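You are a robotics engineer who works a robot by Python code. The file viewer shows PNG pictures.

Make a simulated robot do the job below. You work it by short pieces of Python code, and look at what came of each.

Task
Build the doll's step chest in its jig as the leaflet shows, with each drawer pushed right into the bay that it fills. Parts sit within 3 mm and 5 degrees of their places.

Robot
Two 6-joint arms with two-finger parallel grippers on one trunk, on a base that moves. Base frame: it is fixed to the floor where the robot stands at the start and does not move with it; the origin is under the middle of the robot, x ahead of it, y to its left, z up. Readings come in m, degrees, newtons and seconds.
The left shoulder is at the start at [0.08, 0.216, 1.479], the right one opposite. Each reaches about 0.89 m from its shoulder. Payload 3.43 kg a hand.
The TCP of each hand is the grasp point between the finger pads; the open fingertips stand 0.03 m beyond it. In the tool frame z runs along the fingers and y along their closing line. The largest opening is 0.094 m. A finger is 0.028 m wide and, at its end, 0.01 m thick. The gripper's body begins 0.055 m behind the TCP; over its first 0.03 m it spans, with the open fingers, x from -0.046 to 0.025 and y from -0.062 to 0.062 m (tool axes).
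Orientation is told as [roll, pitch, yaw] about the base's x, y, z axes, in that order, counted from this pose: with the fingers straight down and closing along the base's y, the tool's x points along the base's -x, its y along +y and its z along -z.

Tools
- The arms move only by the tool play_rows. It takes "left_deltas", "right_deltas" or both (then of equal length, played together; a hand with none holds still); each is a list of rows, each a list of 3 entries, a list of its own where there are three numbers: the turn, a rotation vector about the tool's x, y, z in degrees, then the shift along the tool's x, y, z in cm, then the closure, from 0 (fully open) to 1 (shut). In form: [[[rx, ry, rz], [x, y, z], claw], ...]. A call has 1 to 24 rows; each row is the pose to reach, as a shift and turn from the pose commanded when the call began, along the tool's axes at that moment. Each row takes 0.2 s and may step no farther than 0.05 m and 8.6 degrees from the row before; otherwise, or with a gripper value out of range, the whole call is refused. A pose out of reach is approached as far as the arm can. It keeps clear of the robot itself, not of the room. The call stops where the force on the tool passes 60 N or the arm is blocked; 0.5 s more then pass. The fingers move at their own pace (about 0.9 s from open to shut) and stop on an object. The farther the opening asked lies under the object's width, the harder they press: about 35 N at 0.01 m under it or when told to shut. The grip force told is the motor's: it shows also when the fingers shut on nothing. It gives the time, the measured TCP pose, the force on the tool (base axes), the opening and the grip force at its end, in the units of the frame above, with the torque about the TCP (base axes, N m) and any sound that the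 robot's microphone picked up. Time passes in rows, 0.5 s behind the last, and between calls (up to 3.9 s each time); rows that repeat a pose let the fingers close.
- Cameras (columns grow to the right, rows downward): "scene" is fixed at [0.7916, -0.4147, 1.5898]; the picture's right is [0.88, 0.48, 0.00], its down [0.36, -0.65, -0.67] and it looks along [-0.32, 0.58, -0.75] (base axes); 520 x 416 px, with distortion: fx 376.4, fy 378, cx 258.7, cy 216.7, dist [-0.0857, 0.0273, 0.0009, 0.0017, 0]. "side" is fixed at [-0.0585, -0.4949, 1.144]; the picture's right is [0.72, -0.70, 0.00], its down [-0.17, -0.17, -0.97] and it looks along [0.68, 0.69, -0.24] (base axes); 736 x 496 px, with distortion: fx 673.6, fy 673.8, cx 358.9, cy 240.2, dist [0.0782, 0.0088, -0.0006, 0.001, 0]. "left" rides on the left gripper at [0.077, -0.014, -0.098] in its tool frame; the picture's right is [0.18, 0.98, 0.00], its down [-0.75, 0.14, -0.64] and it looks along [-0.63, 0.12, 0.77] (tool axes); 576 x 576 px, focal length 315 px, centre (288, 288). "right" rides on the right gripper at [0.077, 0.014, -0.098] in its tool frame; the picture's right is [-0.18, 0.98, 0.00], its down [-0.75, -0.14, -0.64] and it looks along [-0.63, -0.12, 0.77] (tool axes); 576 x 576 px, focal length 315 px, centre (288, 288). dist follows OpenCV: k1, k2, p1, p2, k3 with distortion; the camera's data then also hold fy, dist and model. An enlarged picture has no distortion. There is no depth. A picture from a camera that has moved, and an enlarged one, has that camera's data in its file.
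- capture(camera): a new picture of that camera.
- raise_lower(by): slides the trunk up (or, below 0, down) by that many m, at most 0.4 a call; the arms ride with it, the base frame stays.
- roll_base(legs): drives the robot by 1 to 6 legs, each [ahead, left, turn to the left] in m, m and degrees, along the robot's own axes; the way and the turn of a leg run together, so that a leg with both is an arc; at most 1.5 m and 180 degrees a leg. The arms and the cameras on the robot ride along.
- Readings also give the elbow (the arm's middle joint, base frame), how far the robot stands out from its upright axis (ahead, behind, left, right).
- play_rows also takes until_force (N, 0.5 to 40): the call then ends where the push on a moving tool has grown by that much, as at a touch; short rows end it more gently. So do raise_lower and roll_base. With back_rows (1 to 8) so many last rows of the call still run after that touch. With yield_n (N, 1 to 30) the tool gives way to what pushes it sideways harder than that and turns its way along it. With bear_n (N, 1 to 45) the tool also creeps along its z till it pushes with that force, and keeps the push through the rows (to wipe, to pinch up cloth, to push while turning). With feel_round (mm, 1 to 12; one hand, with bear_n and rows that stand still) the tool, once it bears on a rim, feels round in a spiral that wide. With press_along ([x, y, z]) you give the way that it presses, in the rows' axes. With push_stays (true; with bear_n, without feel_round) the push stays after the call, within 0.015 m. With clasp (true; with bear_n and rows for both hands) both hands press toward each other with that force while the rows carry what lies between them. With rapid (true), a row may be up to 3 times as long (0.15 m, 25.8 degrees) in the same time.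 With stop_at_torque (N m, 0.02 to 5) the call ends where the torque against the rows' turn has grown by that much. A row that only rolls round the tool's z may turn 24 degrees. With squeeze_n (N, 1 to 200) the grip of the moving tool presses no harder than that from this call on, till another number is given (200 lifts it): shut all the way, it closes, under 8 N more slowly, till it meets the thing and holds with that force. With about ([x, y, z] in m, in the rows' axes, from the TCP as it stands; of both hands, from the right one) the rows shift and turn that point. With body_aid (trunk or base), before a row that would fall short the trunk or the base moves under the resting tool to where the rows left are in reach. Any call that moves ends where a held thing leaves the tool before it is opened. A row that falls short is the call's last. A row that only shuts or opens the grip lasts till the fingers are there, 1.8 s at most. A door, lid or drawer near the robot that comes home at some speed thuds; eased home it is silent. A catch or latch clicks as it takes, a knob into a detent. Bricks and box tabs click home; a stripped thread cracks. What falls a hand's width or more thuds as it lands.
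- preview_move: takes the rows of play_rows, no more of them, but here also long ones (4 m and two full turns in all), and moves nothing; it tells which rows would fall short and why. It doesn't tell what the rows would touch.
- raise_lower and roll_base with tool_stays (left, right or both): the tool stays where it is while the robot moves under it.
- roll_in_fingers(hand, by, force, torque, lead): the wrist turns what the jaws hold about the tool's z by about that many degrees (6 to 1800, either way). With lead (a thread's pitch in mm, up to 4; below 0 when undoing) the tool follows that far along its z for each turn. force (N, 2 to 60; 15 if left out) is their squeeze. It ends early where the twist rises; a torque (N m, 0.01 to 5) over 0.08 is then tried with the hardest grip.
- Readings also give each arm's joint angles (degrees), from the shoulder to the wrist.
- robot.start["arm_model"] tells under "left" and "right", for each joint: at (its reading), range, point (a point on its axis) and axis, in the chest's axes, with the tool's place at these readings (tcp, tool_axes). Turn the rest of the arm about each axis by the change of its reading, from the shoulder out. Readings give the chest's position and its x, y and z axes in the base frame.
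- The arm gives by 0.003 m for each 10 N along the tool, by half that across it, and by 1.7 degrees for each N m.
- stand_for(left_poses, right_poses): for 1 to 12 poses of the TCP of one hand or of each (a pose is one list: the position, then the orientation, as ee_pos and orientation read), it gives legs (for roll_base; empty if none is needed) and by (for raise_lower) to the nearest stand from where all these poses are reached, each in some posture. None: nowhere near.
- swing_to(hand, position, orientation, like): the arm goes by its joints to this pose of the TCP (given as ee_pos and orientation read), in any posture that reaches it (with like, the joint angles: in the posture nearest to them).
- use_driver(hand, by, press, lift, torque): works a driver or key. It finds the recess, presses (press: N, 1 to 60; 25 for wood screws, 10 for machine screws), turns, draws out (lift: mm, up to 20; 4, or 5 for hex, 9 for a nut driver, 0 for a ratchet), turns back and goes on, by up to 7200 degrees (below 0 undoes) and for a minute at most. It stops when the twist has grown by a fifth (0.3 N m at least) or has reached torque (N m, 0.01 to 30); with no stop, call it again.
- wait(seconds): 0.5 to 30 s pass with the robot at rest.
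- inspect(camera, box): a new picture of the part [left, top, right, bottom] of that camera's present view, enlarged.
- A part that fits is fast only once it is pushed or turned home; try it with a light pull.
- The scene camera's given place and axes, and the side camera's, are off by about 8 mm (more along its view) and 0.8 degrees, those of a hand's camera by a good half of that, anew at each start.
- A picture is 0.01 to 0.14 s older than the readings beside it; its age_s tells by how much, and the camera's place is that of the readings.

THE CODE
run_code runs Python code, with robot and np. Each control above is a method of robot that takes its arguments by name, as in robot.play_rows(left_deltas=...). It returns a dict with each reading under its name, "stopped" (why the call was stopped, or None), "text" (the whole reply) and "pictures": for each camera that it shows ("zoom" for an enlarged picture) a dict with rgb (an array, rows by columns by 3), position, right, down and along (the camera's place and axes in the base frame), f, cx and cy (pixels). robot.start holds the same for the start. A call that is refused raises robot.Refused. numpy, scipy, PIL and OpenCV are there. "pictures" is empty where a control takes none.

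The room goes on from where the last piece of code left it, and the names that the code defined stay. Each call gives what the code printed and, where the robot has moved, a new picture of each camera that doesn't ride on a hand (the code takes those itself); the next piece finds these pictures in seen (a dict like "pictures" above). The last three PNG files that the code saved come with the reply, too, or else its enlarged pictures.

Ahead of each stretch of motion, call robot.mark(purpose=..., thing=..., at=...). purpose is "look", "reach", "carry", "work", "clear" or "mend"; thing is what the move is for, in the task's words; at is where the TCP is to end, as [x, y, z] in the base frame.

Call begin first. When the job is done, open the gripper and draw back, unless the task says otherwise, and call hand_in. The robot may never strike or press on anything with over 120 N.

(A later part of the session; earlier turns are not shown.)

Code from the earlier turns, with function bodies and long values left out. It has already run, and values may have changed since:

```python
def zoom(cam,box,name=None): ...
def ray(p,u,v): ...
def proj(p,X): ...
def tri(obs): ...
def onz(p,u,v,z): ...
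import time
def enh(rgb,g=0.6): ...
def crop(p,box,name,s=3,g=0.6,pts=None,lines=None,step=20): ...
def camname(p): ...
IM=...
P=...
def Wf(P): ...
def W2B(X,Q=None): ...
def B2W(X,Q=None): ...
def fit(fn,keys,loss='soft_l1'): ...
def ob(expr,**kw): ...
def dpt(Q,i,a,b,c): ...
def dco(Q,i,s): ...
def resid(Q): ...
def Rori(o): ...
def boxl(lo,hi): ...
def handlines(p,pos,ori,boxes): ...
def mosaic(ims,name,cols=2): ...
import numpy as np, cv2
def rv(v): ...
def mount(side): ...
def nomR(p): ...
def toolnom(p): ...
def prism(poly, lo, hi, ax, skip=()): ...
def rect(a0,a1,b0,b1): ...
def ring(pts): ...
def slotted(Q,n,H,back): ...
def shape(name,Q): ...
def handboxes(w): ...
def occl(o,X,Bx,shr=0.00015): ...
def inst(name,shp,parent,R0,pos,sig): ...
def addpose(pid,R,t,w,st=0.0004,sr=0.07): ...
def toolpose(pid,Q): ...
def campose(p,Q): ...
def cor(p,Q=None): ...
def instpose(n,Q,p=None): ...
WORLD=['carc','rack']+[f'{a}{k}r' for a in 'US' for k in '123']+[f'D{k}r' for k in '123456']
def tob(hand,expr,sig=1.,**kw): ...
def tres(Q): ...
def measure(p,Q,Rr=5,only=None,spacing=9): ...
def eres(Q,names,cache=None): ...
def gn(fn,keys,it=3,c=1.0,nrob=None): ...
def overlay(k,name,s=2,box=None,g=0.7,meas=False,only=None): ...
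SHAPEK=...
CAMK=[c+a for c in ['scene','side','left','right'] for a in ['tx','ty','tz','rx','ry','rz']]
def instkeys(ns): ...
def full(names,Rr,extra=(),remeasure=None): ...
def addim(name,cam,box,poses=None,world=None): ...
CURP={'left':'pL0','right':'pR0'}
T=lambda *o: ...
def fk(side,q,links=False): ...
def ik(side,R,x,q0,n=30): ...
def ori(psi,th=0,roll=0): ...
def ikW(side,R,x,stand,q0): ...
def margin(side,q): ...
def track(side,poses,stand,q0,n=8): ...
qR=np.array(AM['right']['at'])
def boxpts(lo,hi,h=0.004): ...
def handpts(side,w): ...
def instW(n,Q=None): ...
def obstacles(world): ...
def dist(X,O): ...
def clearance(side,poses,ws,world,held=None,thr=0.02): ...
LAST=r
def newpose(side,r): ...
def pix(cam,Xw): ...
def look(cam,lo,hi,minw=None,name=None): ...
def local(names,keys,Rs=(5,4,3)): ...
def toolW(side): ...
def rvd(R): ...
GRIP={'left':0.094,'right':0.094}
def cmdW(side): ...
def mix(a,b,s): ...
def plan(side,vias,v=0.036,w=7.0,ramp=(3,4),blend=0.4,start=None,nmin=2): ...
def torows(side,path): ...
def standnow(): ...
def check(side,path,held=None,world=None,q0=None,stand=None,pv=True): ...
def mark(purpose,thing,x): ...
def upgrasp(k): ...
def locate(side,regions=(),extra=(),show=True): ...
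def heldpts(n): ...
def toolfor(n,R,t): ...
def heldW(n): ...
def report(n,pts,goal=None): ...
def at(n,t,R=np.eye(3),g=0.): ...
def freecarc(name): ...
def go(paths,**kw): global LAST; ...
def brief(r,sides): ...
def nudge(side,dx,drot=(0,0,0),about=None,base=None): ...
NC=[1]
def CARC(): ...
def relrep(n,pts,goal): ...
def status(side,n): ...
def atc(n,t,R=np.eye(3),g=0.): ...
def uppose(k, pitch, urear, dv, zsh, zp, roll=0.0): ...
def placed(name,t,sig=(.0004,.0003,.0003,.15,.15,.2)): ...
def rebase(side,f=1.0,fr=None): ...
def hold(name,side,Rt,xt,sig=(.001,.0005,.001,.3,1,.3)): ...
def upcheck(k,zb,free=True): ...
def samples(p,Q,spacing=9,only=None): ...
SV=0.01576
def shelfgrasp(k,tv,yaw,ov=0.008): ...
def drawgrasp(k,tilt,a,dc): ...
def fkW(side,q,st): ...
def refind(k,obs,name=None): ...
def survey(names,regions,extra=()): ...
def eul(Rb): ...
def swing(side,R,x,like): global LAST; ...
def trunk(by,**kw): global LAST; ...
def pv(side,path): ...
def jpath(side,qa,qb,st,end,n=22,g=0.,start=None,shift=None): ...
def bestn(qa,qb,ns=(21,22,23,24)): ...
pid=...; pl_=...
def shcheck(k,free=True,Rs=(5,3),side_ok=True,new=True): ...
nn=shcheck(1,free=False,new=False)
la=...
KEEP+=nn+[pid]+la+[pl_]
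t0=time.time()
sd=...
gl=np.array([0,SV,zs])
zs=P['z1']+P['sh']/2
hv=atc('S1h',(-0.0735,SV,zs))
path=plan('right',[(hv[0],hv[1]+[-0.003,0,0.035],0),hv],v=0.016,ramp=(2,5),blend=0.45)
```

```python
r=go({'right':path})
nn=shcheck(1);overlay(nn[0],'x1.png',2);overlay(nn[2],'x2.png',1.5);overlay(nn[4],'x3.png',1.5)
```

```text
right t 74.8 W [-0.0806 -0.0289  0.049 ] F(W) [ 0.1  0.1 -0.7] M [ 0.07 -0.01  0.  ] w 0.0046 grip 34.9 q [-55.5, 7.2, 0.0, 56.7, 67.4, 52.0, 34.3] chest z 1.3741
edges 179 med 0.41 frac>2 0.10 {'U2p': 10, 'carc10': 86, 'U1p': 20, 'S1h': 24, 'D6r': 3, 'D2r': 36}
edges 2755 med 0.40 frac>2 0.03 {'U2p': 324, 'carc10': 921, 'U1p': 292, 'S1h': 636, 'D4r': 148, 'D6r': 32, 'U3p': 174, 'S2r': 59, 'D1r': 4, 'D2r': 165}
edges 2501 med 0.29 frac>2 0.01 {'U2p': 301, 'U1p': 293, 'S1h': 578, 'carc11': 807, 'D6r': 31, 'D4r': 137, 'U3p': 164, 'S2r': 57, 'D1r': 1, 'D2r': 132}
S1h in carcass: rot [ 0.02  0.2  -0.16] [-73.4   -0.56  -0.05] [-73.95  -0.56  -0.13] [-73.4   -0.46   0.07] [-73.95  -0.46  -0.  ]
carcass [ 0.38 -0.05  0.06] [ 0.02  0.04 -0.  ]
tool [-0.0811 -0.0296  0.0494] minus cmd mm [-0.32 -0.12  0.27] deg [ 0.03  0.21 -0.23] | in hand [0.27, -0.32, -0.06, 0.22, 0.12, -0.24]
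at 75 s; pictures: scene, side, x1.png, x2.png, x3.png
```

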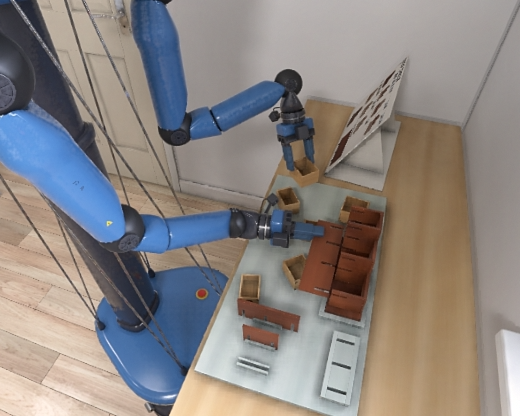

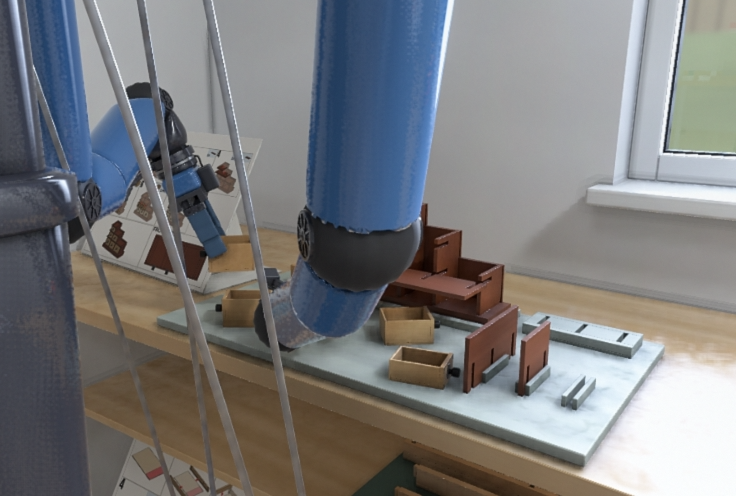

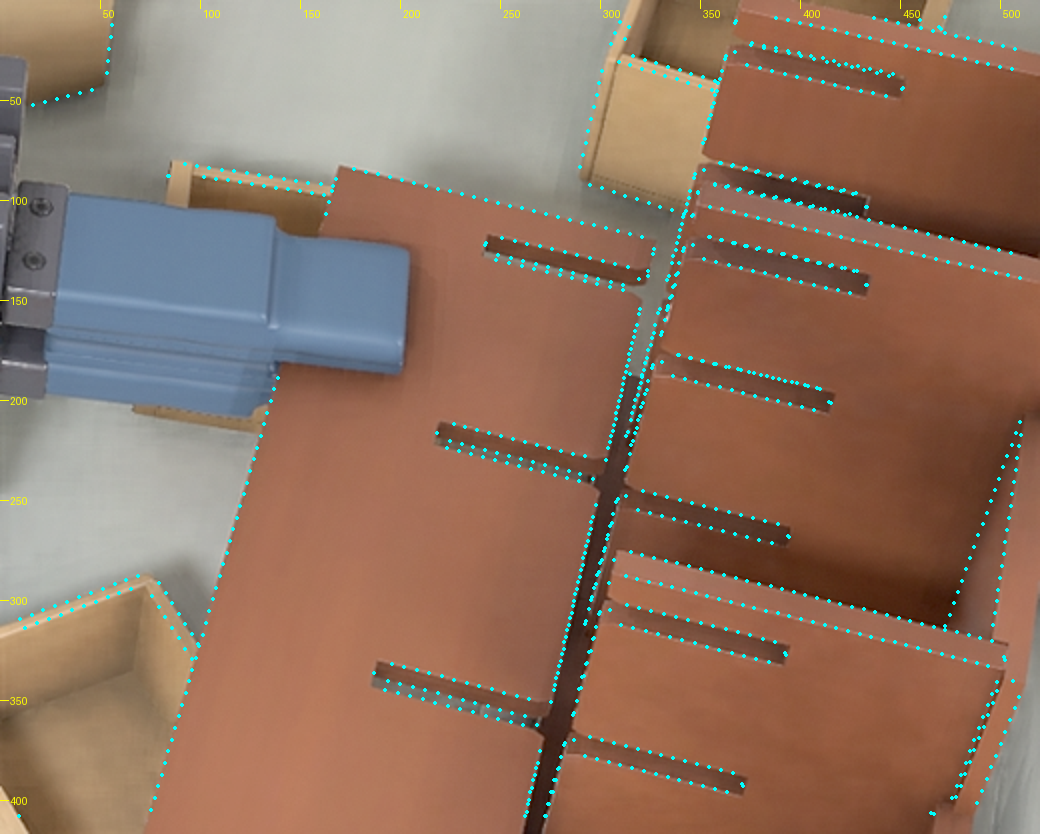

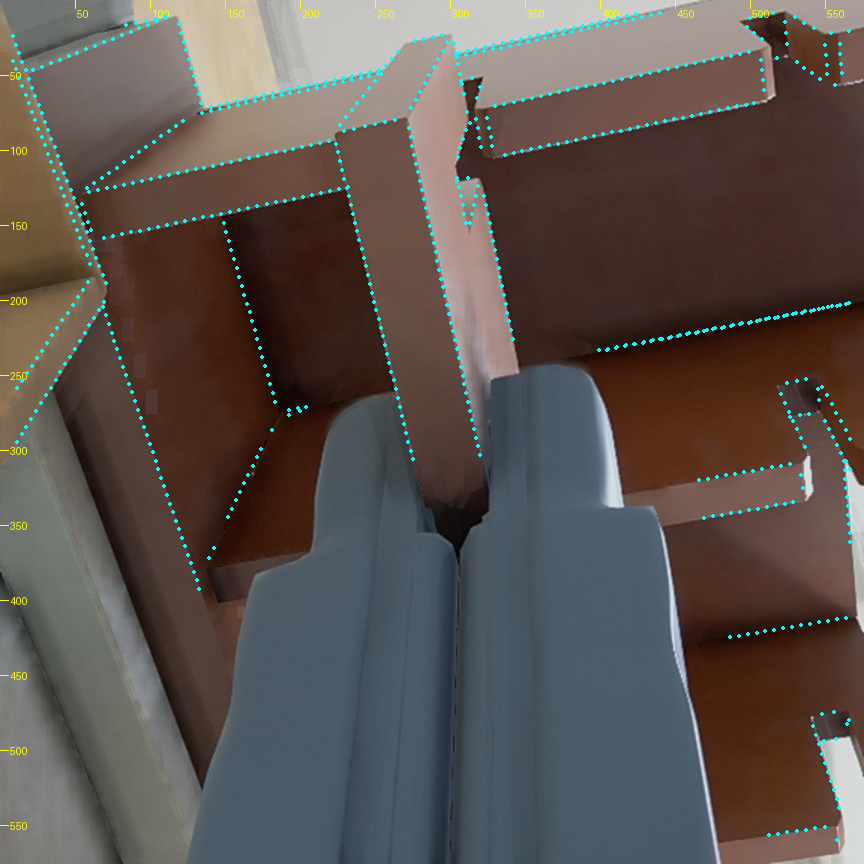

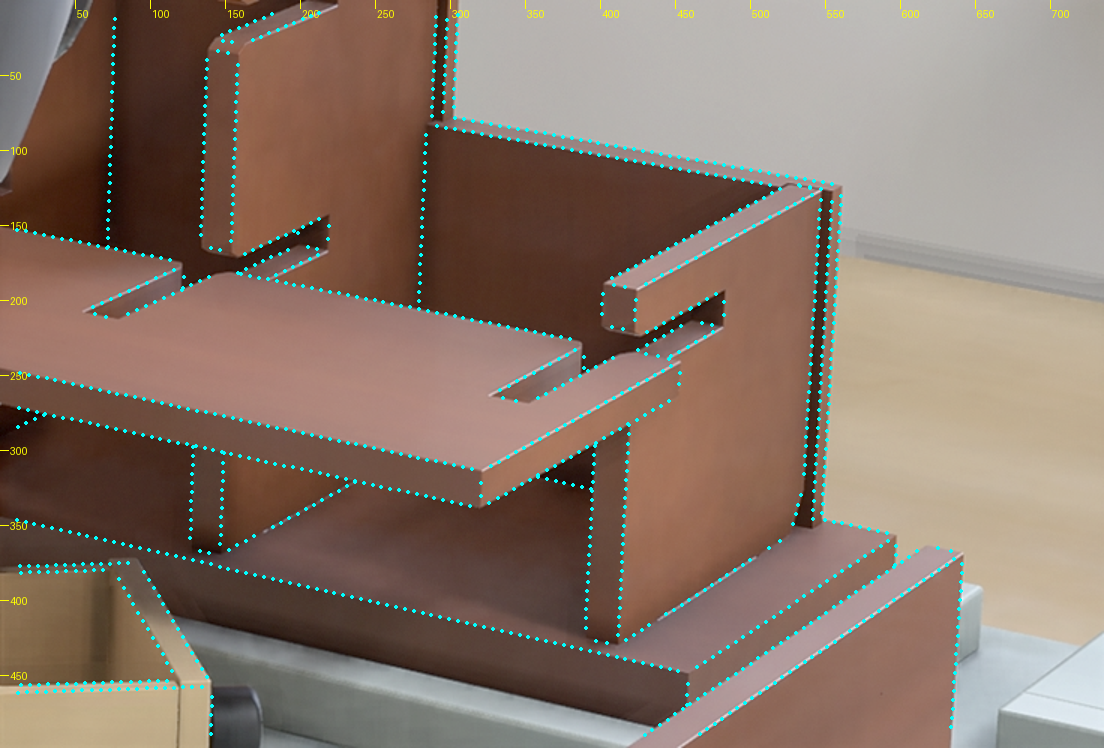

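```python
rebase('right',0.7,0.5)
US=[-0.072,-0.069,-0.065,-0.0602,-0.0553,-0.0504,-0.0455,-0.041,-0.0375,-0.0347,-0.032,-0.029,-0.025,-0.0205,-0.016,-0.0115,-0.0075,-0.0045,-0.0025,-0.001,0.0002,0.0011]
mark('work','long shelf',atc('S1h',(0,SV,zs))[1])
r=go({'right':[atc('S1h',(u,SV,zs)) for u in US]},until_force=4.5)
nn=shcheck(1);overlay(nn[0],'x1.png',2);crop(IM[nn[4]],(0,0,736,499),'x3.png',1.5)
```

```text
right t 79.5 W [-0.0065 -0.0298  0.0493] F(W) [-0.9  2.  -0.9] M [0.04 0.01 0.05] w 0.0046 grip 34.7 q [-46.6, 17.2, 0.0, 42.4, 56.4, 47.0, 44.4] chest z 1.3742
edges 260 med 0.34 frac>2 0.07 {'U2p': 1, 'U1p': 50, 'S1h': 17, 'carc11': 136, 'D2r': 56}
edges 2519 med 0.44 frac>2 0.06 {'U2p': 292, 'U1p': 271, 'S1h': 458, 'carc11': 1112, 'D4r': 85, 'D6r': 22, 'U3p': 171, 'S2r': 36, 'D2r': 72}
edges 2295 med 0.31 frac>2 0.01 {'U2p': 277, 'U1p': 248, 'carc12': 1026, 'S1h': 413, 'D4r': 61, 'D6r': 20, 'U3p': 148, 'S2r': 34, 'D2r': 68}
S1h in carcass: rot [-0.    0.13 -0.01] [-0.26 -0.35 -0.06] [-0.29 -0.35 -0.05] [-0.26 -0.34  0.01] [-0.29 -0.34  0.03]
carcass [ 0.27 -0.05  0.18] [0.01 0.17 0.04]
tool [-0.0071 -0.0297  0.0492] minus cmd mm [-0.66 -0.4   0.12] deg [0.04 0.1  0.08] | in hand [0.41, -0.26, -0.69, 0.39, 0.08, -0.27]
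at 79 s; pictures: scene, side, x1.png, x3.png
```

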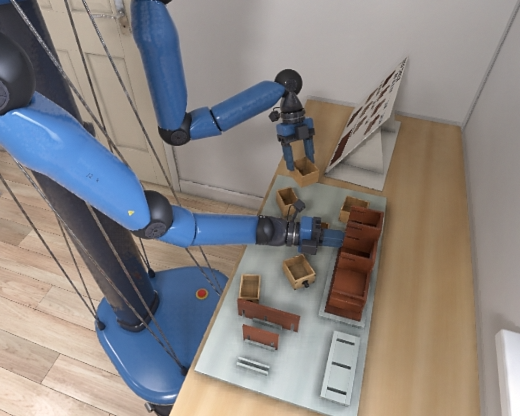

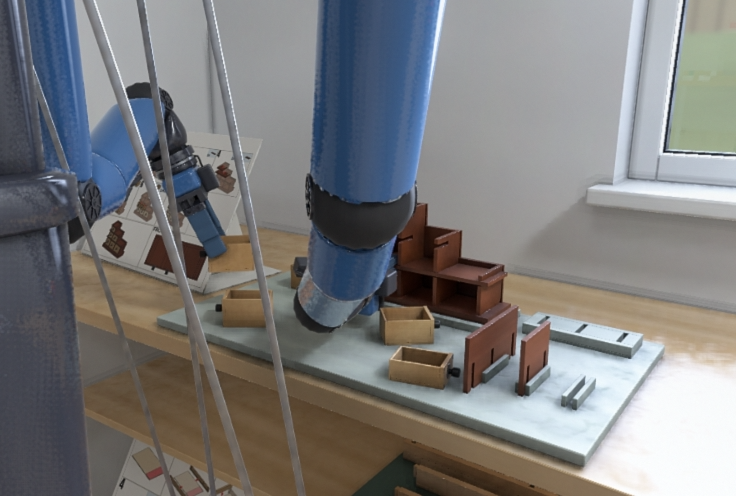

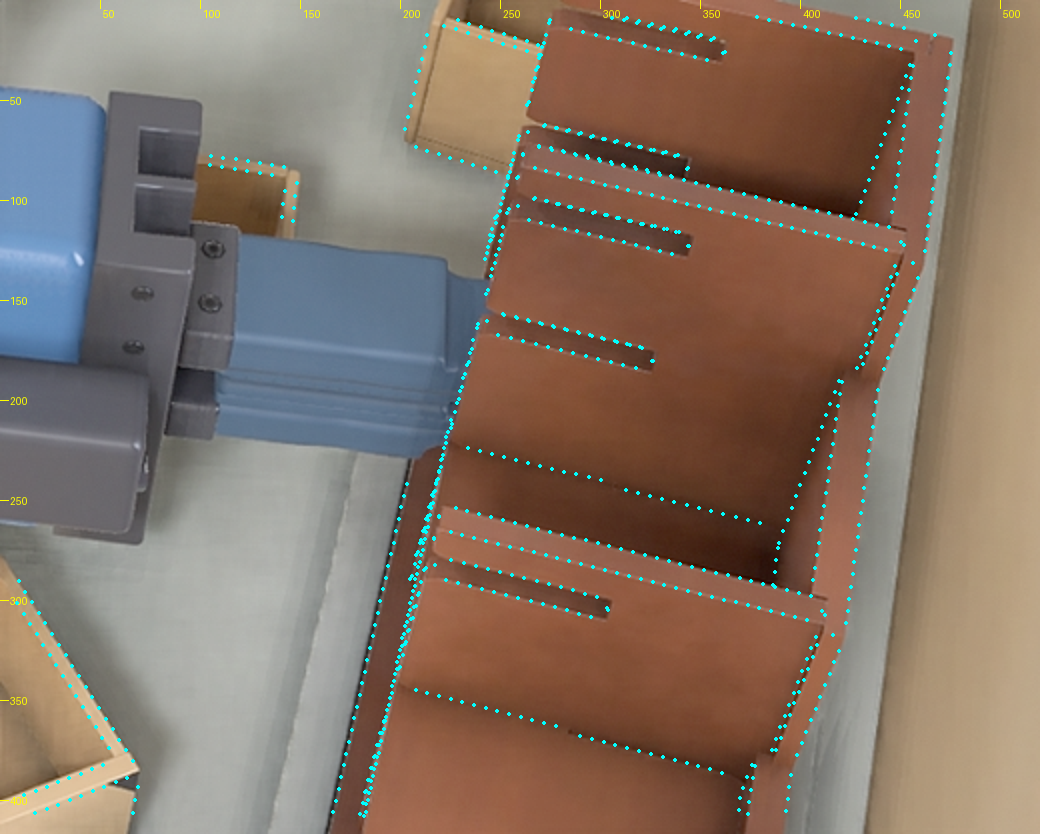

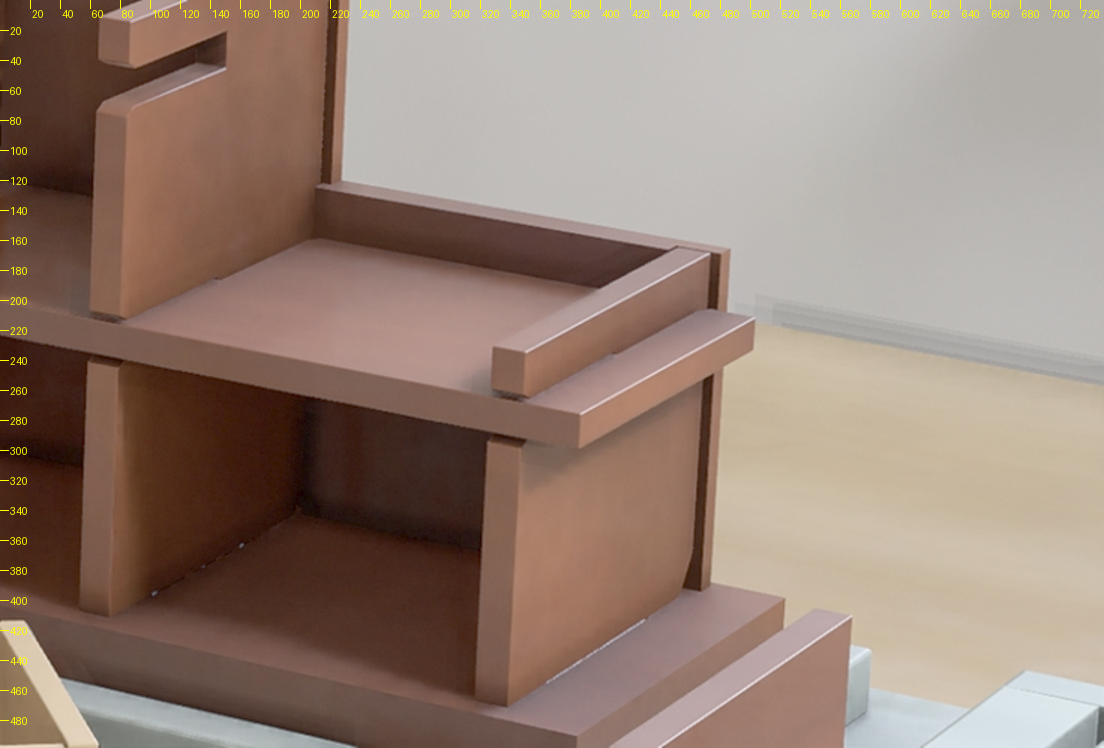

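```python
def densepos(X,blend=0.45,n=120):
    X=[np.array(x,float) for x in X];D=[X[0]]
    for i in range(1,len(X)):
        if i<len(X)-1:
            c0,c1=np.linalg.norm(X[i]-X[i-1]),np.linalg.norm(X[i+1]-X[i]);r=blend*min(c0,c1) if np.isscalar(blend) else blend[i-1]*min(c0,c1)
            a,b=X[i]+(X[i-1]-X[i])*r/c0,X[i]+(X[i+1]-X[i])*r/c1;D+=[a]+[(1-s)**2*a+2*s*(1-s)*X[i]+s*s*b for s in np.linspace(0,1,15)[1:]]
        else: D.append(X[i])
    D=np.array(D);S=np.r_[0,np.cumsum(np.linalg.norm(np.diff(D,axis=0),axis=1))];s=np.linspace(0,S[-1],n)
    return s,np.stack([np.interp(s,S,D[:,k]) for k in range(3)],1)
def timeparam(D,v,w,ramp,n=None):
    cost=lambda a,b:max(np.hypot(np.linalg.norm(a[1]-b[1])/v,0.5*np.linalg.norm(rvd(a[0]@b[0].T))/w),np.linalg.norm(rvd(a[0]@b[0].T))/w,1e-6)
    S=np.r_[0,np.cumsum([cost(a,b) for a,b in zip(D[:-1],D[1:])])];m=n or 2
    while True:
        tt=(np.arange(m*20)+.5)/20;vel=np.sin(np.pi/2*np.clip(tt/ramp[0],0,1))*np.sin(np.pi/2*np.clip((m-tt)/ramp[1],0,1))**1.3;cs=np.cumsum(vel)/20
        if n or cs[-1]>=S[-1]: break
        m+=1
    out=[]
    for s in cs[19::20]/cs[-1]*S[-1]:
        j=max(1,min(np.searchsorted(S,s),len(S)-1));out.append(mix(D[j-1],D[j],float(np.clip((s-S[j-1])/(S[j]-S[j-1]),0,1))))
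    return out
def hdense(side,start,qa,X,Rend,like,lead,trail,gend,st=None,blend=0.45):
    st=st or standnow();s,Xs=densepos([start[1]]+list(X),blend,160);i0=np.searchsorted(s,lead);i1=min(len(s)-1,np.searchsorted(s,s[-1]-trail))
    q0,e0=ikW(side,start[0],Xs[i0],st,qa);q1,e1=ikW(side,Rend,Xs[i1],st,like);assert e0<1e-3 and e1<1e-3,(e0,e1,q0,q1)
    D=[];q=q0.copy()
    for i,x in enumerate(Xs):
        f=np.clip((s[i]-s[i0])/(s[i1]-s[i0]),0,1);f=0.55*f+0.45*f*f*(3-2*f);g=start[2]*(1-f)+gend*f
        if i<=i0: D.append((start[0],x,g));continue
        if i>=i1: D.append((Rend,x,g));continue
        q[4:]=(q0+(q1-q0)*f)[4:]
        for _ in range(4):
            x0=fkW(side,q,st)[1];J=np.stack([(fkW(side,q+0.1*np.eye(7)[j],st)[1]-x0)/0.1 for j in(0,1,3)],1);q[[0,1,3]]+=np.linalg.solve(J,x-x0)
        D.append((fkW(side,q,st)[0],x,g))
    return D
def j6s(side,path,qa,st=None):
    st=st or standnow();q=np.array(qa,float);o=[]
    for R,x,g in path:
        q,e=ikW(side,R,x,st,q);o.append(q.copy())
    return np.array(o)
def steps(start,path):
    P_=[start]+list(path);return max(np.linalg.norm(a[1]-b[1]) for a,b in zip(P_[:-1],P_[1:])),max(np.linalg.norm(rvd(a[0]@b[0].T)) for a,b in zip(P_[:-1],P_[1:]))
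def hpath(side,start,qa,X,Rend,like,lead,trail,gend,ramp=(2,4),ns=(24,23,22,21),v=0.034,blend=0.45):
    D=hdense(side,start,qa,X,Rend,like,lead,trail,gend,blend=blend);best=None
    for n in ns:
        p=timeparam(D,v,8.0,ramp,n);sd_,sr_=steps(start,p)
        if sd_>0.048 or sr_>8.5: continue
        sc=np.abs(j6s(side,p,qa)[:,5]).min()
        if best is None or sc>best[0]+0.5: best=(sc,p,sd_,sr_)
    if best is None: print('too long',sd_,sr_);return None
    print('n',len(best[1]),'min|J6| %.1f step %.3f %.1f'%(best[0],best[2],best[3]));return best[1]
R,x=cmdW('right');placed('S1',(-0.0002,SV-0.0002,zs-0.0002))
p1=[(R,x-[0.0003,0,0],0.018)]*2
p2=plan('right',[(R,x+[-0.05,-0.002,0.001],0.018),(R,np.array([-0.082,-0.04,0.11]),0.018)],start=p1[-1],v=0.02,ramp=(3,2),blend=0.4)
q=check('right',p1+p2)
Rg,g=shelfgrasp(2,-0.075,0)
p3=hpath('right',p2[-1],q,[(-0.11,-0.12,0.14),g+[0,0.012,0.075],g],Rg,qR,0.0,0.03,0.028)
if p3: check('right',p3,q0=q,pv=False);print(clearance('right',[p[:2] for p in p3],0.028,WORLD,None,0.035));print(j6s('right',p3,q).round(0))
```

```text
rows 10 q_end [-55.   0.   0.  77.  78.  47.  18.] margin 40.7 err 0.0000 maxdq 7
clear {('fing', 'U1p'): (3.5, 0), ('fing', 'S1p'): (5.4, 3), ('body', 'D4r'): (8.6, 0), ('body', 'D2r'): (8.9, 4), ('fing', 'carc12'): (10.2, 0)}
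preview: every row is in reach
n 23 min|J6| 4.2 step 0.019 6.6
rows 23 q_end [ -12.    5.    0.   99.    0. -104.   12.] margin 7.0 err 0.0000 maxdq 10
clear {('fing', 'S2r'): (8.3, 20)}
{('fing', 'S2r'): (8.5, 20), ('fing', 'S3r'): (22.3, 22), ('fing', 'rack'): (32.4, 22)}
[[ -53.   -2.    0.   80.   76.   44.   17.]
 [ -50.   -7.    0.   86.   72.   35.   17.]
 [ -45.  -11.    0.   91.   67.   26.   17.]
 [ -40.  -14.    0.   96.   62.   16.   17.]
 [ -35.  -17.    0.  100.   57.    6.   16.]
 [ -29.  -19.    0.  104.   52.   -4.   16.]
 [ -25.  -20.    0.  108.   48.  -14.   16.]
 [ -21.  -20.    0.  111.   43.  -23.   16.]
 [ -17.  -20.    0.  114.   38.  -32.   15.]
 [ -15.  -19.    0.  116.   34.  -41.   15.]
 [ -13.  -18.    0.  118.   30.  -49.   15.]
 [ -11.  -16.    0.  120.   26.  -57.   15.]
 [ -11.  -14.    0.  121.   22.  -65.   14.]
 [ -10.  -12.    0.  122.   18.  -73.   14.]
 [ -10.   -9.    0.  122.   14.  -81.   14.]
 [ -10.   -7.    0.  120.   11.  -88.   14.]
 [ -11.   -4.    0.  118.    8.  -94.   13.]
 [ -11.   -1.    0.  114.    5.  -99.   13.]
 [ -12.    2.    0.  110.    3. -104.   13.]
 [ -13.    5.    0.  105.    1. -108.   13.]
 [ -13.    6.    0.  101.    0. -107.   13.]
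 [ -13.    5.    0.  100.    0. -105.   12.]
 [ -12.    5.    0.   99.    0. -104.   12.]]
at 79 s; pictures: scene, side
```

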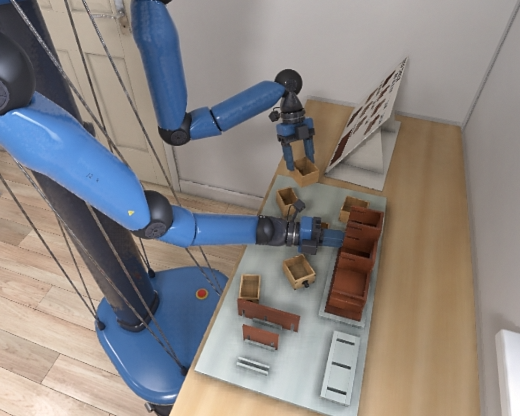

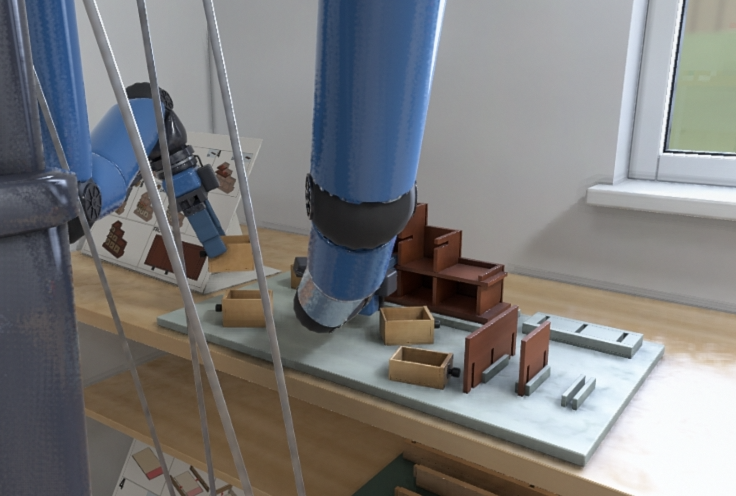

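```python
mark('clear','long shelf',p2[-1][1]);r=go({'right':[(R,x,0.018)]})
assert r['right_width']>0.014
r=go({'right':p2})
q=np.array(LAST['right_joint angles']);start=(*cmdW('right'),GRIP['right'])
p3=hpath('right',start,q,[(-0.11,-0.12,0.14),g+[0,0.004,0.08],g],Rg,qR,0.0,0.042,0.032,ramp=(2,5))
check('right',p3,q0=q,pv=False);t_=pv('right',p3);print(t_)
if 'every row' in t_:
    mark('reach','middle shelf',g);r=go({'right':p3})
    pid,nm=locate('right',[('right',(-0.2,-0.33,-0.02),(-0.05,-0.25,0.05))],extra=());overlay(pid,'x1.png',1.5)
```

```text
right t 80.5 W [-0.0059 -0.0304  0.0495] F(W) [ 0.1 -0.4  0.3] M [ 0.02 -0.01  0.01] w 0.0178 grip 0.0 q [-46.5, 17.2, 0.0, 42.3, 56.3, 46.9, 44.5] chest z 1.3741
right t 82.4 W [-0.0809 -0.0401  0.1094] F(W) [-0.1 -0.7  0.7] M [ 0.    0.02 -0.02] w 0.0178 grip 0.2 q [-54.5, 0.4, 0.0, 77.1, 77.9, 46.8, 17.7] chest z 1.3741
n 24 min|J6| 4.1 step 0.019 6.5
rows 24 q_end [ -12.    5.    0.   99.    0. -104.   12.] margin 5.2 err 0.0000 maxdq 10
clear {}
every row is in reach
right t 87.5 W [-0.1051 -0.2677  0.0543] F(W) [0.  0.7 0.3] M [-0.01  0.02  0.01] w 0.0319 grip 0.0 q [-12.3, 4.9, 0.0, 98.9, 0.1, -103.8, 12.3] chest z 1.3741
edges 194 med 0.22 frac>2 0.04 {'U2p': 11, 'S1p': 1, 'S3r': 47, 'carc12': 7, 'D4r': 50, 'S2r': 44, 'D5r': 34}
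edges 374 med 0.21 frac>2 0.02 {'U2p': 12, 'S1p': 2, 'S3r': 135, 'carc12': 7, 'D4r': 49, 'S2r': 130, 'D5r': 39}
tool [-0.1057 -0.2673  0.0551] minus cmd mm [-0.11 -0.01 -0.43] deg [ 0.2  -0.06 -0.18] | vision-reading [-0.16, 0.27, 0.39, 0.01, -0.02, -0.08]
at 88 s; pictures: scene, side, x1.png
```

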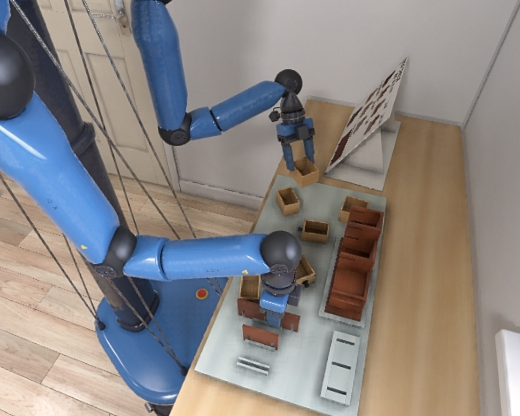

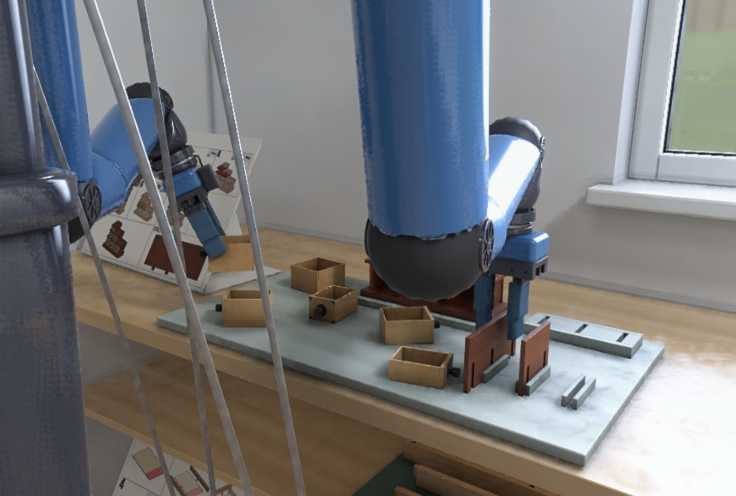

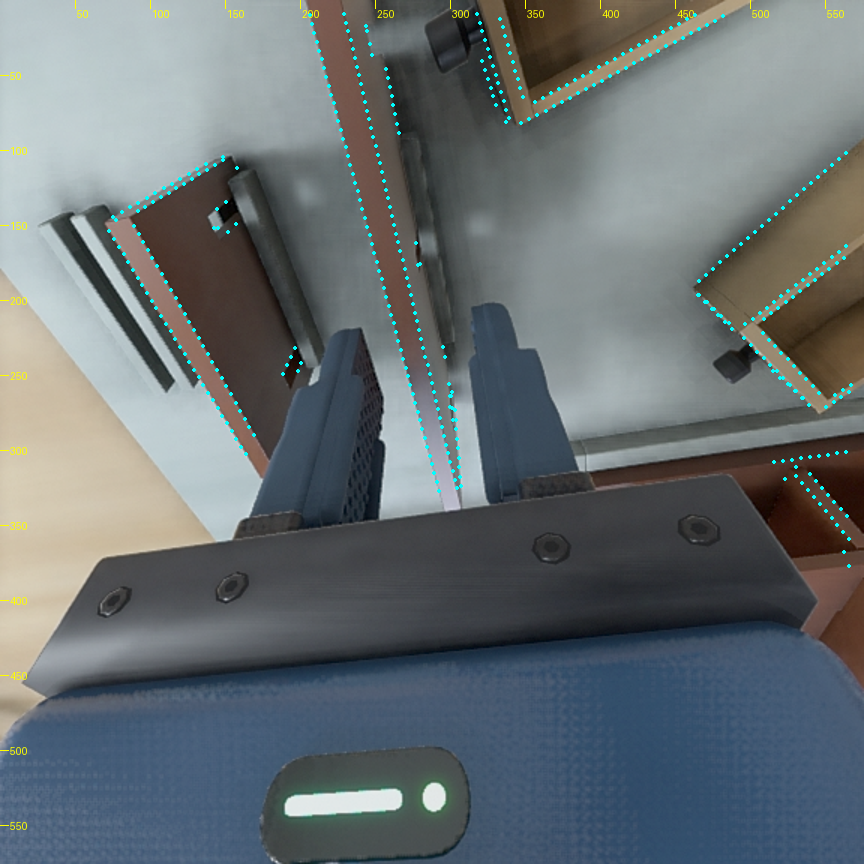

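```python
Rc_,xc_=cmdW('right');r=go({'right':[(Rc_,xc_,0.0)]});Rt,xt=toolW('right');hold('S2','right',Rg,np.array([xt[0],g[1],xt[2]]),(.001,.0005,.001,.3,1,.3));hp=heldpts('S2h')
z2=P['z2']+P['sh']/2;hv=atc('S2h',(-0.0745,SV,z2));q=np.array(LAST['right_joint angles']);start=(*cmdW('right'),0.)
path=hpath('right',start,q,[g+[-0.004,0.0,0.085],(-0.112,-0.15,0.15),hv[1]+[-0.025,0,0.003],hv[1]],hv[0],[-55,0,0,77,78,47,18],0.025,0.014,0.,ramp=(3,4))
check('right',path,held=hp);print(clearance('right',[p[:2] for p in path[3:-3]],0.006,WORLD,hp,0.04));print(j6s('right',path,q).round(0)[::3])
print(clearance('right',[atc('S2h',(u,SV,z2))[:2] for u in np.linspace(-0.073,0,9)],0.018,WORLD))
```

```text
right t 88.5 W [-0.1069 -0.2695  0.0555] F(W) [-0.5 -0.3 -0.3] M [-0.01  0.   -0.05] w 0.0052 grip 35.1 q [-12.3, 5.0, 0.0, 99.0, 0.1, -103.9, 12.3] chest z 1.3741
n 23 min|J6| 5.1 step 0.020 7.1
rows 23 q_end [-55.   1.   0.  74.  80.  56.  19.] margin 6.4 err 0.0000 maxdq 12
clear {('held', 'rack'): (-6.9, 0), ('held', 'U1p'): (5.1, 22), ('held', 'U2p'): (5.1, 22), ('held', 'carc12'): (5.2, 22), ('held', 'D5r'): (7.5, 0), ('held', 'mat'): (8.1, 0)}
preview: every row is in reach
{('held', 'D5r'): (11.8, 0), ('held', 'rack'): (21.4, 0), ('held', 'U2p'): (26.3, 16), ('held', 'mat'): (32.0, 0), ('held', 'U1p'): (33.1, 16), ('held', 'carc12'): (39.2, 16), ('held', 'D4r'): (39.3, 6)}
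[[ -12.    5.    0.  100.    0. -106.   12.]
 [ -10.   -1.    0.  114.    5.  -99.   13.]
 [  -7.  -11.    0.  124.   14.  -80.   13.]
 [  -9.  -19.    0.  123.   26.  -55.   14.]
 [ -16.  -22.    0.  116.   40.  -27.   15.]
 [ -31.  -20.    0.  104.   55.    5.   16.]
 [ -50.  -11.    0.   88.   72.   40.   17.]
 [ -55.    0.    0.   75.   80.   56.   18.]]
{('fing', 'U1p'): (6.2, 8), ('fing', 'S1p'): (16.5, 8)}
at 88 s; pictures: scene, side
```

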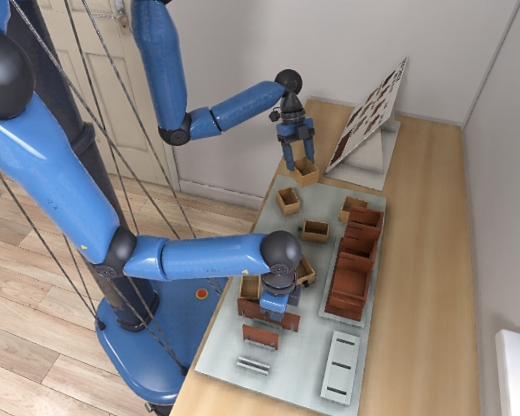

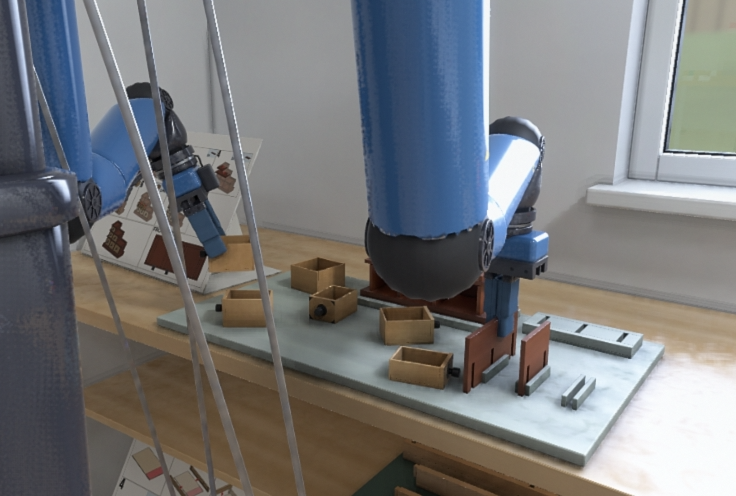

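```python
hv=atc('S2h',(-0.0775,SV,z2))
path=hpath('right',start,q,[g+[-0.004,0.0,0.085],(-0.112,-0.15,0.15),hv[1]+[-0.023,0,0.003],hv[1]],hv[0],[-55,0,0,77,78,47,18],0.025,0.012,0.,ramp=(3,5))
t_=pv('right',path);print(t_,clearance('right',[p[:2] for p in path[3:]],0.006,WORLD,hp,0.03))
if 'every row' in t_:
    mark('carry','middle shelf',atc('S2h',(0,SV,z2))[1]);r=go({'right':path})
    nn=shcheck(2);overlay(nn[0],'x1.png',2);overlay(nn[2],'x2.png',1.5);overlay(nn[4],'x3.png',1.5)
    relrep('S1p',[(0,0,0),(0,-0.217,0)],np.array([0,SV,zs]))
```

```text
n 22 min|J6| 5.1 step 0.020 7.6
every row is in reach {('held', 'U1p'): (8.1, 18), ('held', 'U2p'): (8.1, 18), ('held', 'carc12'): (8.2, 18), ('held', 'D5r'): (12.5, 0), ('held', 'rack'): (22.2, 0)}
right t 93.3 W [-0.0835 -0.076   0.0924] F(W) [ 0.2 -0.1 -0.3] M [0.03 0.01 0.01] w 0.0052 grip 35.4 q [-54.7, 0.3, 0.0, 74.2, 79.6, 55.6, 18.5] chest z 1.3741
edges 337 med 0.54 frac>2 0.07 {'U2p': 10, 'S1p': 49, 'U1p': 44, 'carc12': 119, 'D4r': 35, 'S2h': 68, 'D2r': 12}
edges 3205 med 0.47 frac>2 0.05 {'U2p': 229, 'S1p': 510, 'U1p': 507, 'carc12': 964, 'D4r': 152, 'U3p': 21, 'D6r': 82, 'S2h': 672, 'D1r': 26, 'D2r': 42}
edges 3014 med 0.35 frac>2 0.02 {'U2p': 220, 'S1p': 478, 'U1p': 486, 'D4r': 142, 'U3p': 16, 'D6r': 78, 'S2h': 620, 'D1r': 24, 'carc13': 912, 'D2r': 38}
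S2h in carcass: rot [0.05 0.18 0.43] [-76.1    0.27  -0.02] [-75.23   0.27  -0.12] [-76.1    0.01   0.09] [-75.23   0.02  -0.01]
carcass [ 0.37 -0.18  0.13] [ 0.01  0.09 -0.05]
tool [-0.0833 -0.0749  0.0935] minus cmd mm [1.19 0.15 0.23] deg [0.03 0.2  0.25] | in hand [-0.43, -0.19, 0.52, -0.09, 0.08, 0.02]
S1p in carcass: rot [-0.04 -0.04 -0.03] [-0.42 -0.12 -0.3 ] [-0.55 -0.12 -0.14]
at 93 s; pictures: scene, side, x1.png, x2.png, x3.png
```

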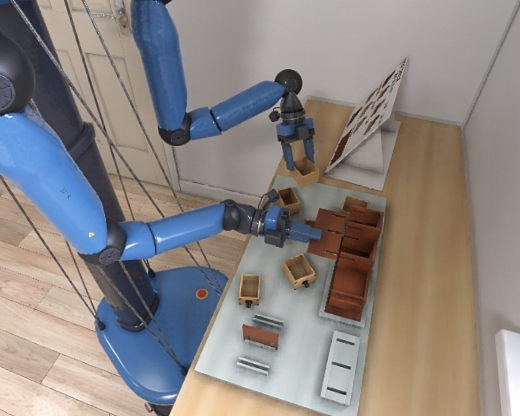

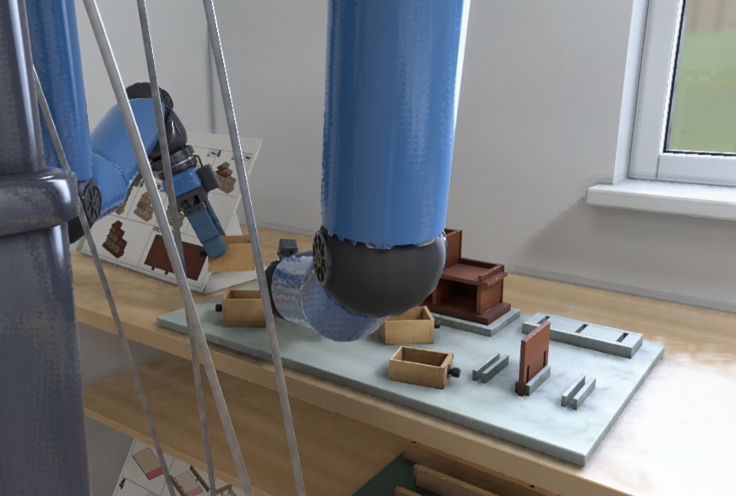

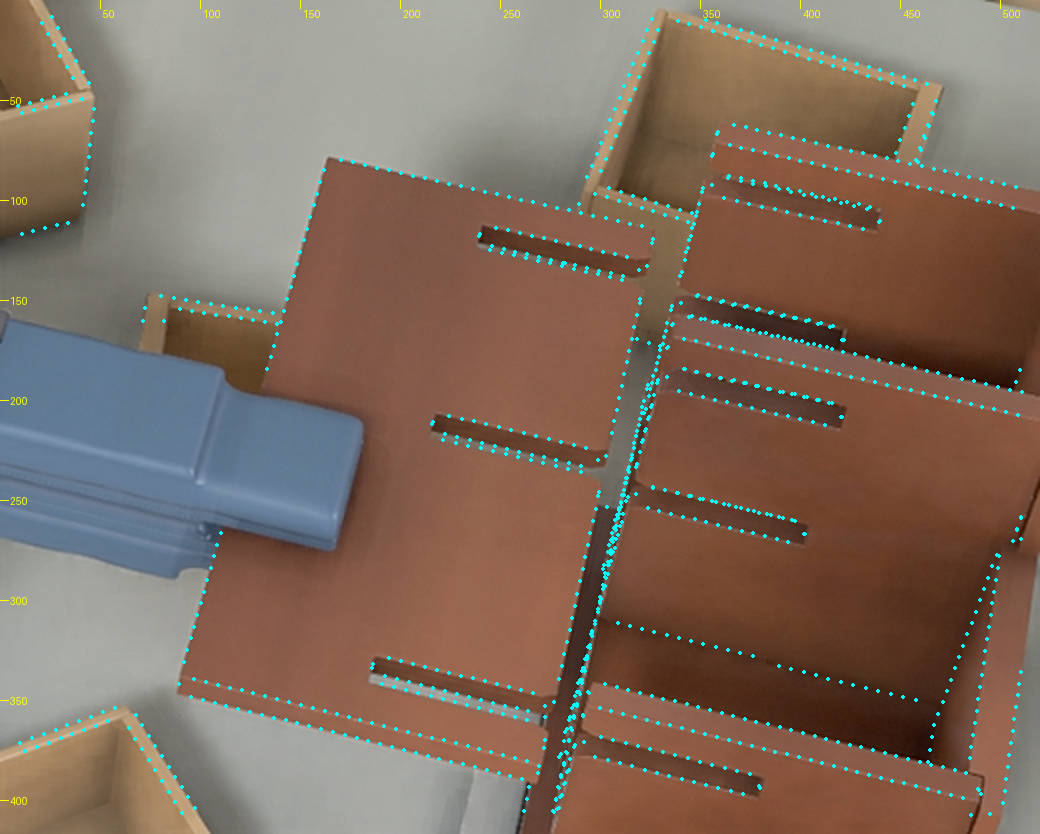

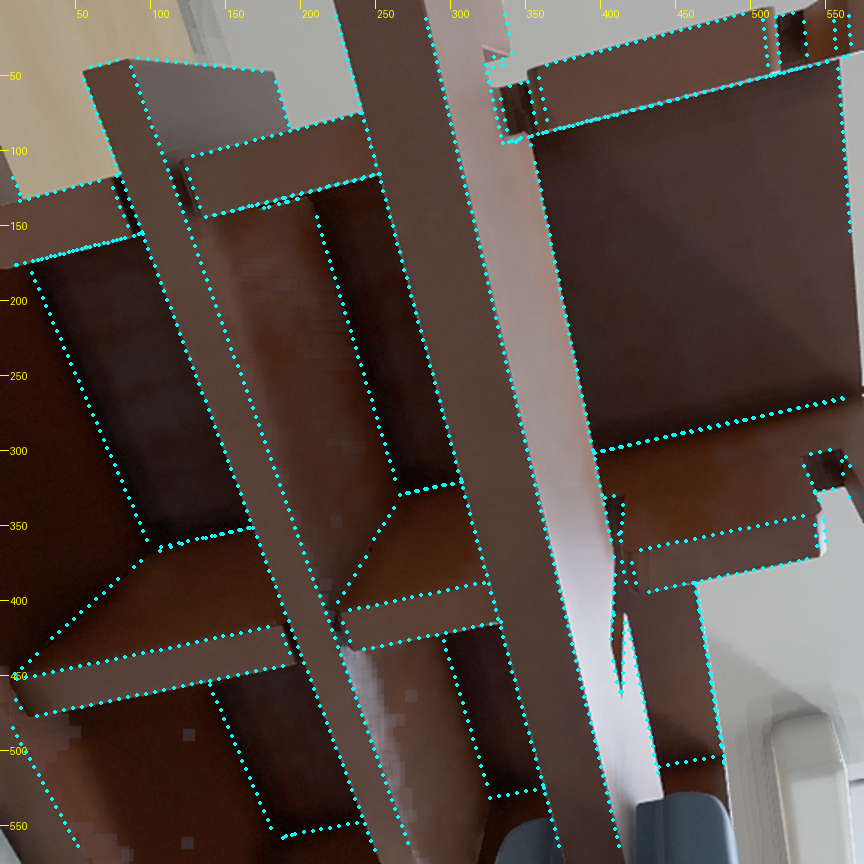

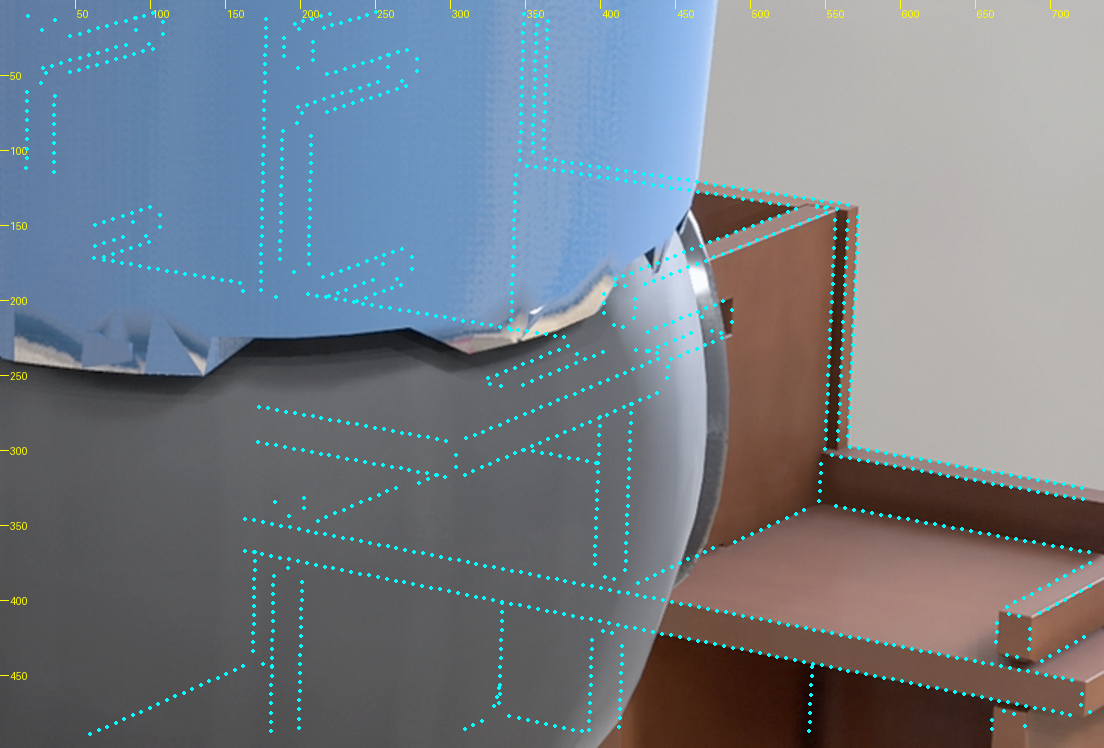

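```python
rebase('right',0.7,0.6)
US=[-0.0742,-0.0708,-0.066,-0.061,-0.056,-0.051,-0.046,-0.0412,-0.0375,-0.0347,-0.032,-0.029,-0.025,-0.0205,-0.016,-0.0115,-0.0075,-0.0045,-0.0025,-0.001,0.0002,0.001]
mark('work','middle shelf',atc('S2h',(0,SV,z2))[1])
r=go({'right':[atc('S2h',(u,SV,z2)) for u in US]},until_force=3.5)
nn=shcheck(2);overlay(nn[0],'x1.png',2);crop(IM[nn[4]],(0,0,736,499),'x3.png',1.5)
```

```text
right t 98.5 W [-0.0069 -0.0741  0.0919] F(W) [ 0.4 -0.3  1.2] M [-0.03 -0.    0.04] w 0.0052 grip 35.1 q [-45.6, 9.2, 0.0, 62.9, 73.1, 48.3, 24.5] chest z 1.3741
NOTE ["stopped in row 22 (right hand): the force on the tool changed by as much as was asked; the commanded pose now lies on the row's line, as far along as the tool got"]
edges 282 med 0.38 frac>2 0.03 {'U2p': 9, 'S1p': 92, 'U1p': 55, 'S2h': 56, 'carc13': 70}
edges 2896 med 0.43 frac>2 0.04 {'D2r': 21, 'U2p': 242, 'S1p': 557, 'U1p': 451, 'D4r': 31, 'U3p': 39, 'D6r': 67, 'S2h': 589, 'carc13': 899}
edges 2634 med 0.28 frac>2 0.01 {'U2p': 228, 'S1p': 507, 'U1p': 413, 'D4r': 25, 'U3p': 30, 'D6r': 66, 'S2h': 528, 'carc14': 817, 'D2r': 20}
S2h in carcass: rot [ 0.05 -0.23 -0.13] [-0.05 -0.24 -0.12] [-0.31 -0.24 -0.22] [-0.05 -0.17 -0.26] [-0.31 -0.17 -0.36]
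carcass [ 0.35 -0.14  0.17] [ 0.    0.06 -0.08]
tool [-0.0079 -0.0751  0.0927] minus cmd mm [-1.01 -0.43 -0.48] deg [ 0.11 -0.35  0.13] | in hand [-0.05, -0.26, 0.74, 0.0, -0.19, -0.04]
at 99 s; pictures: scene, side, x1.png, x3.png
```

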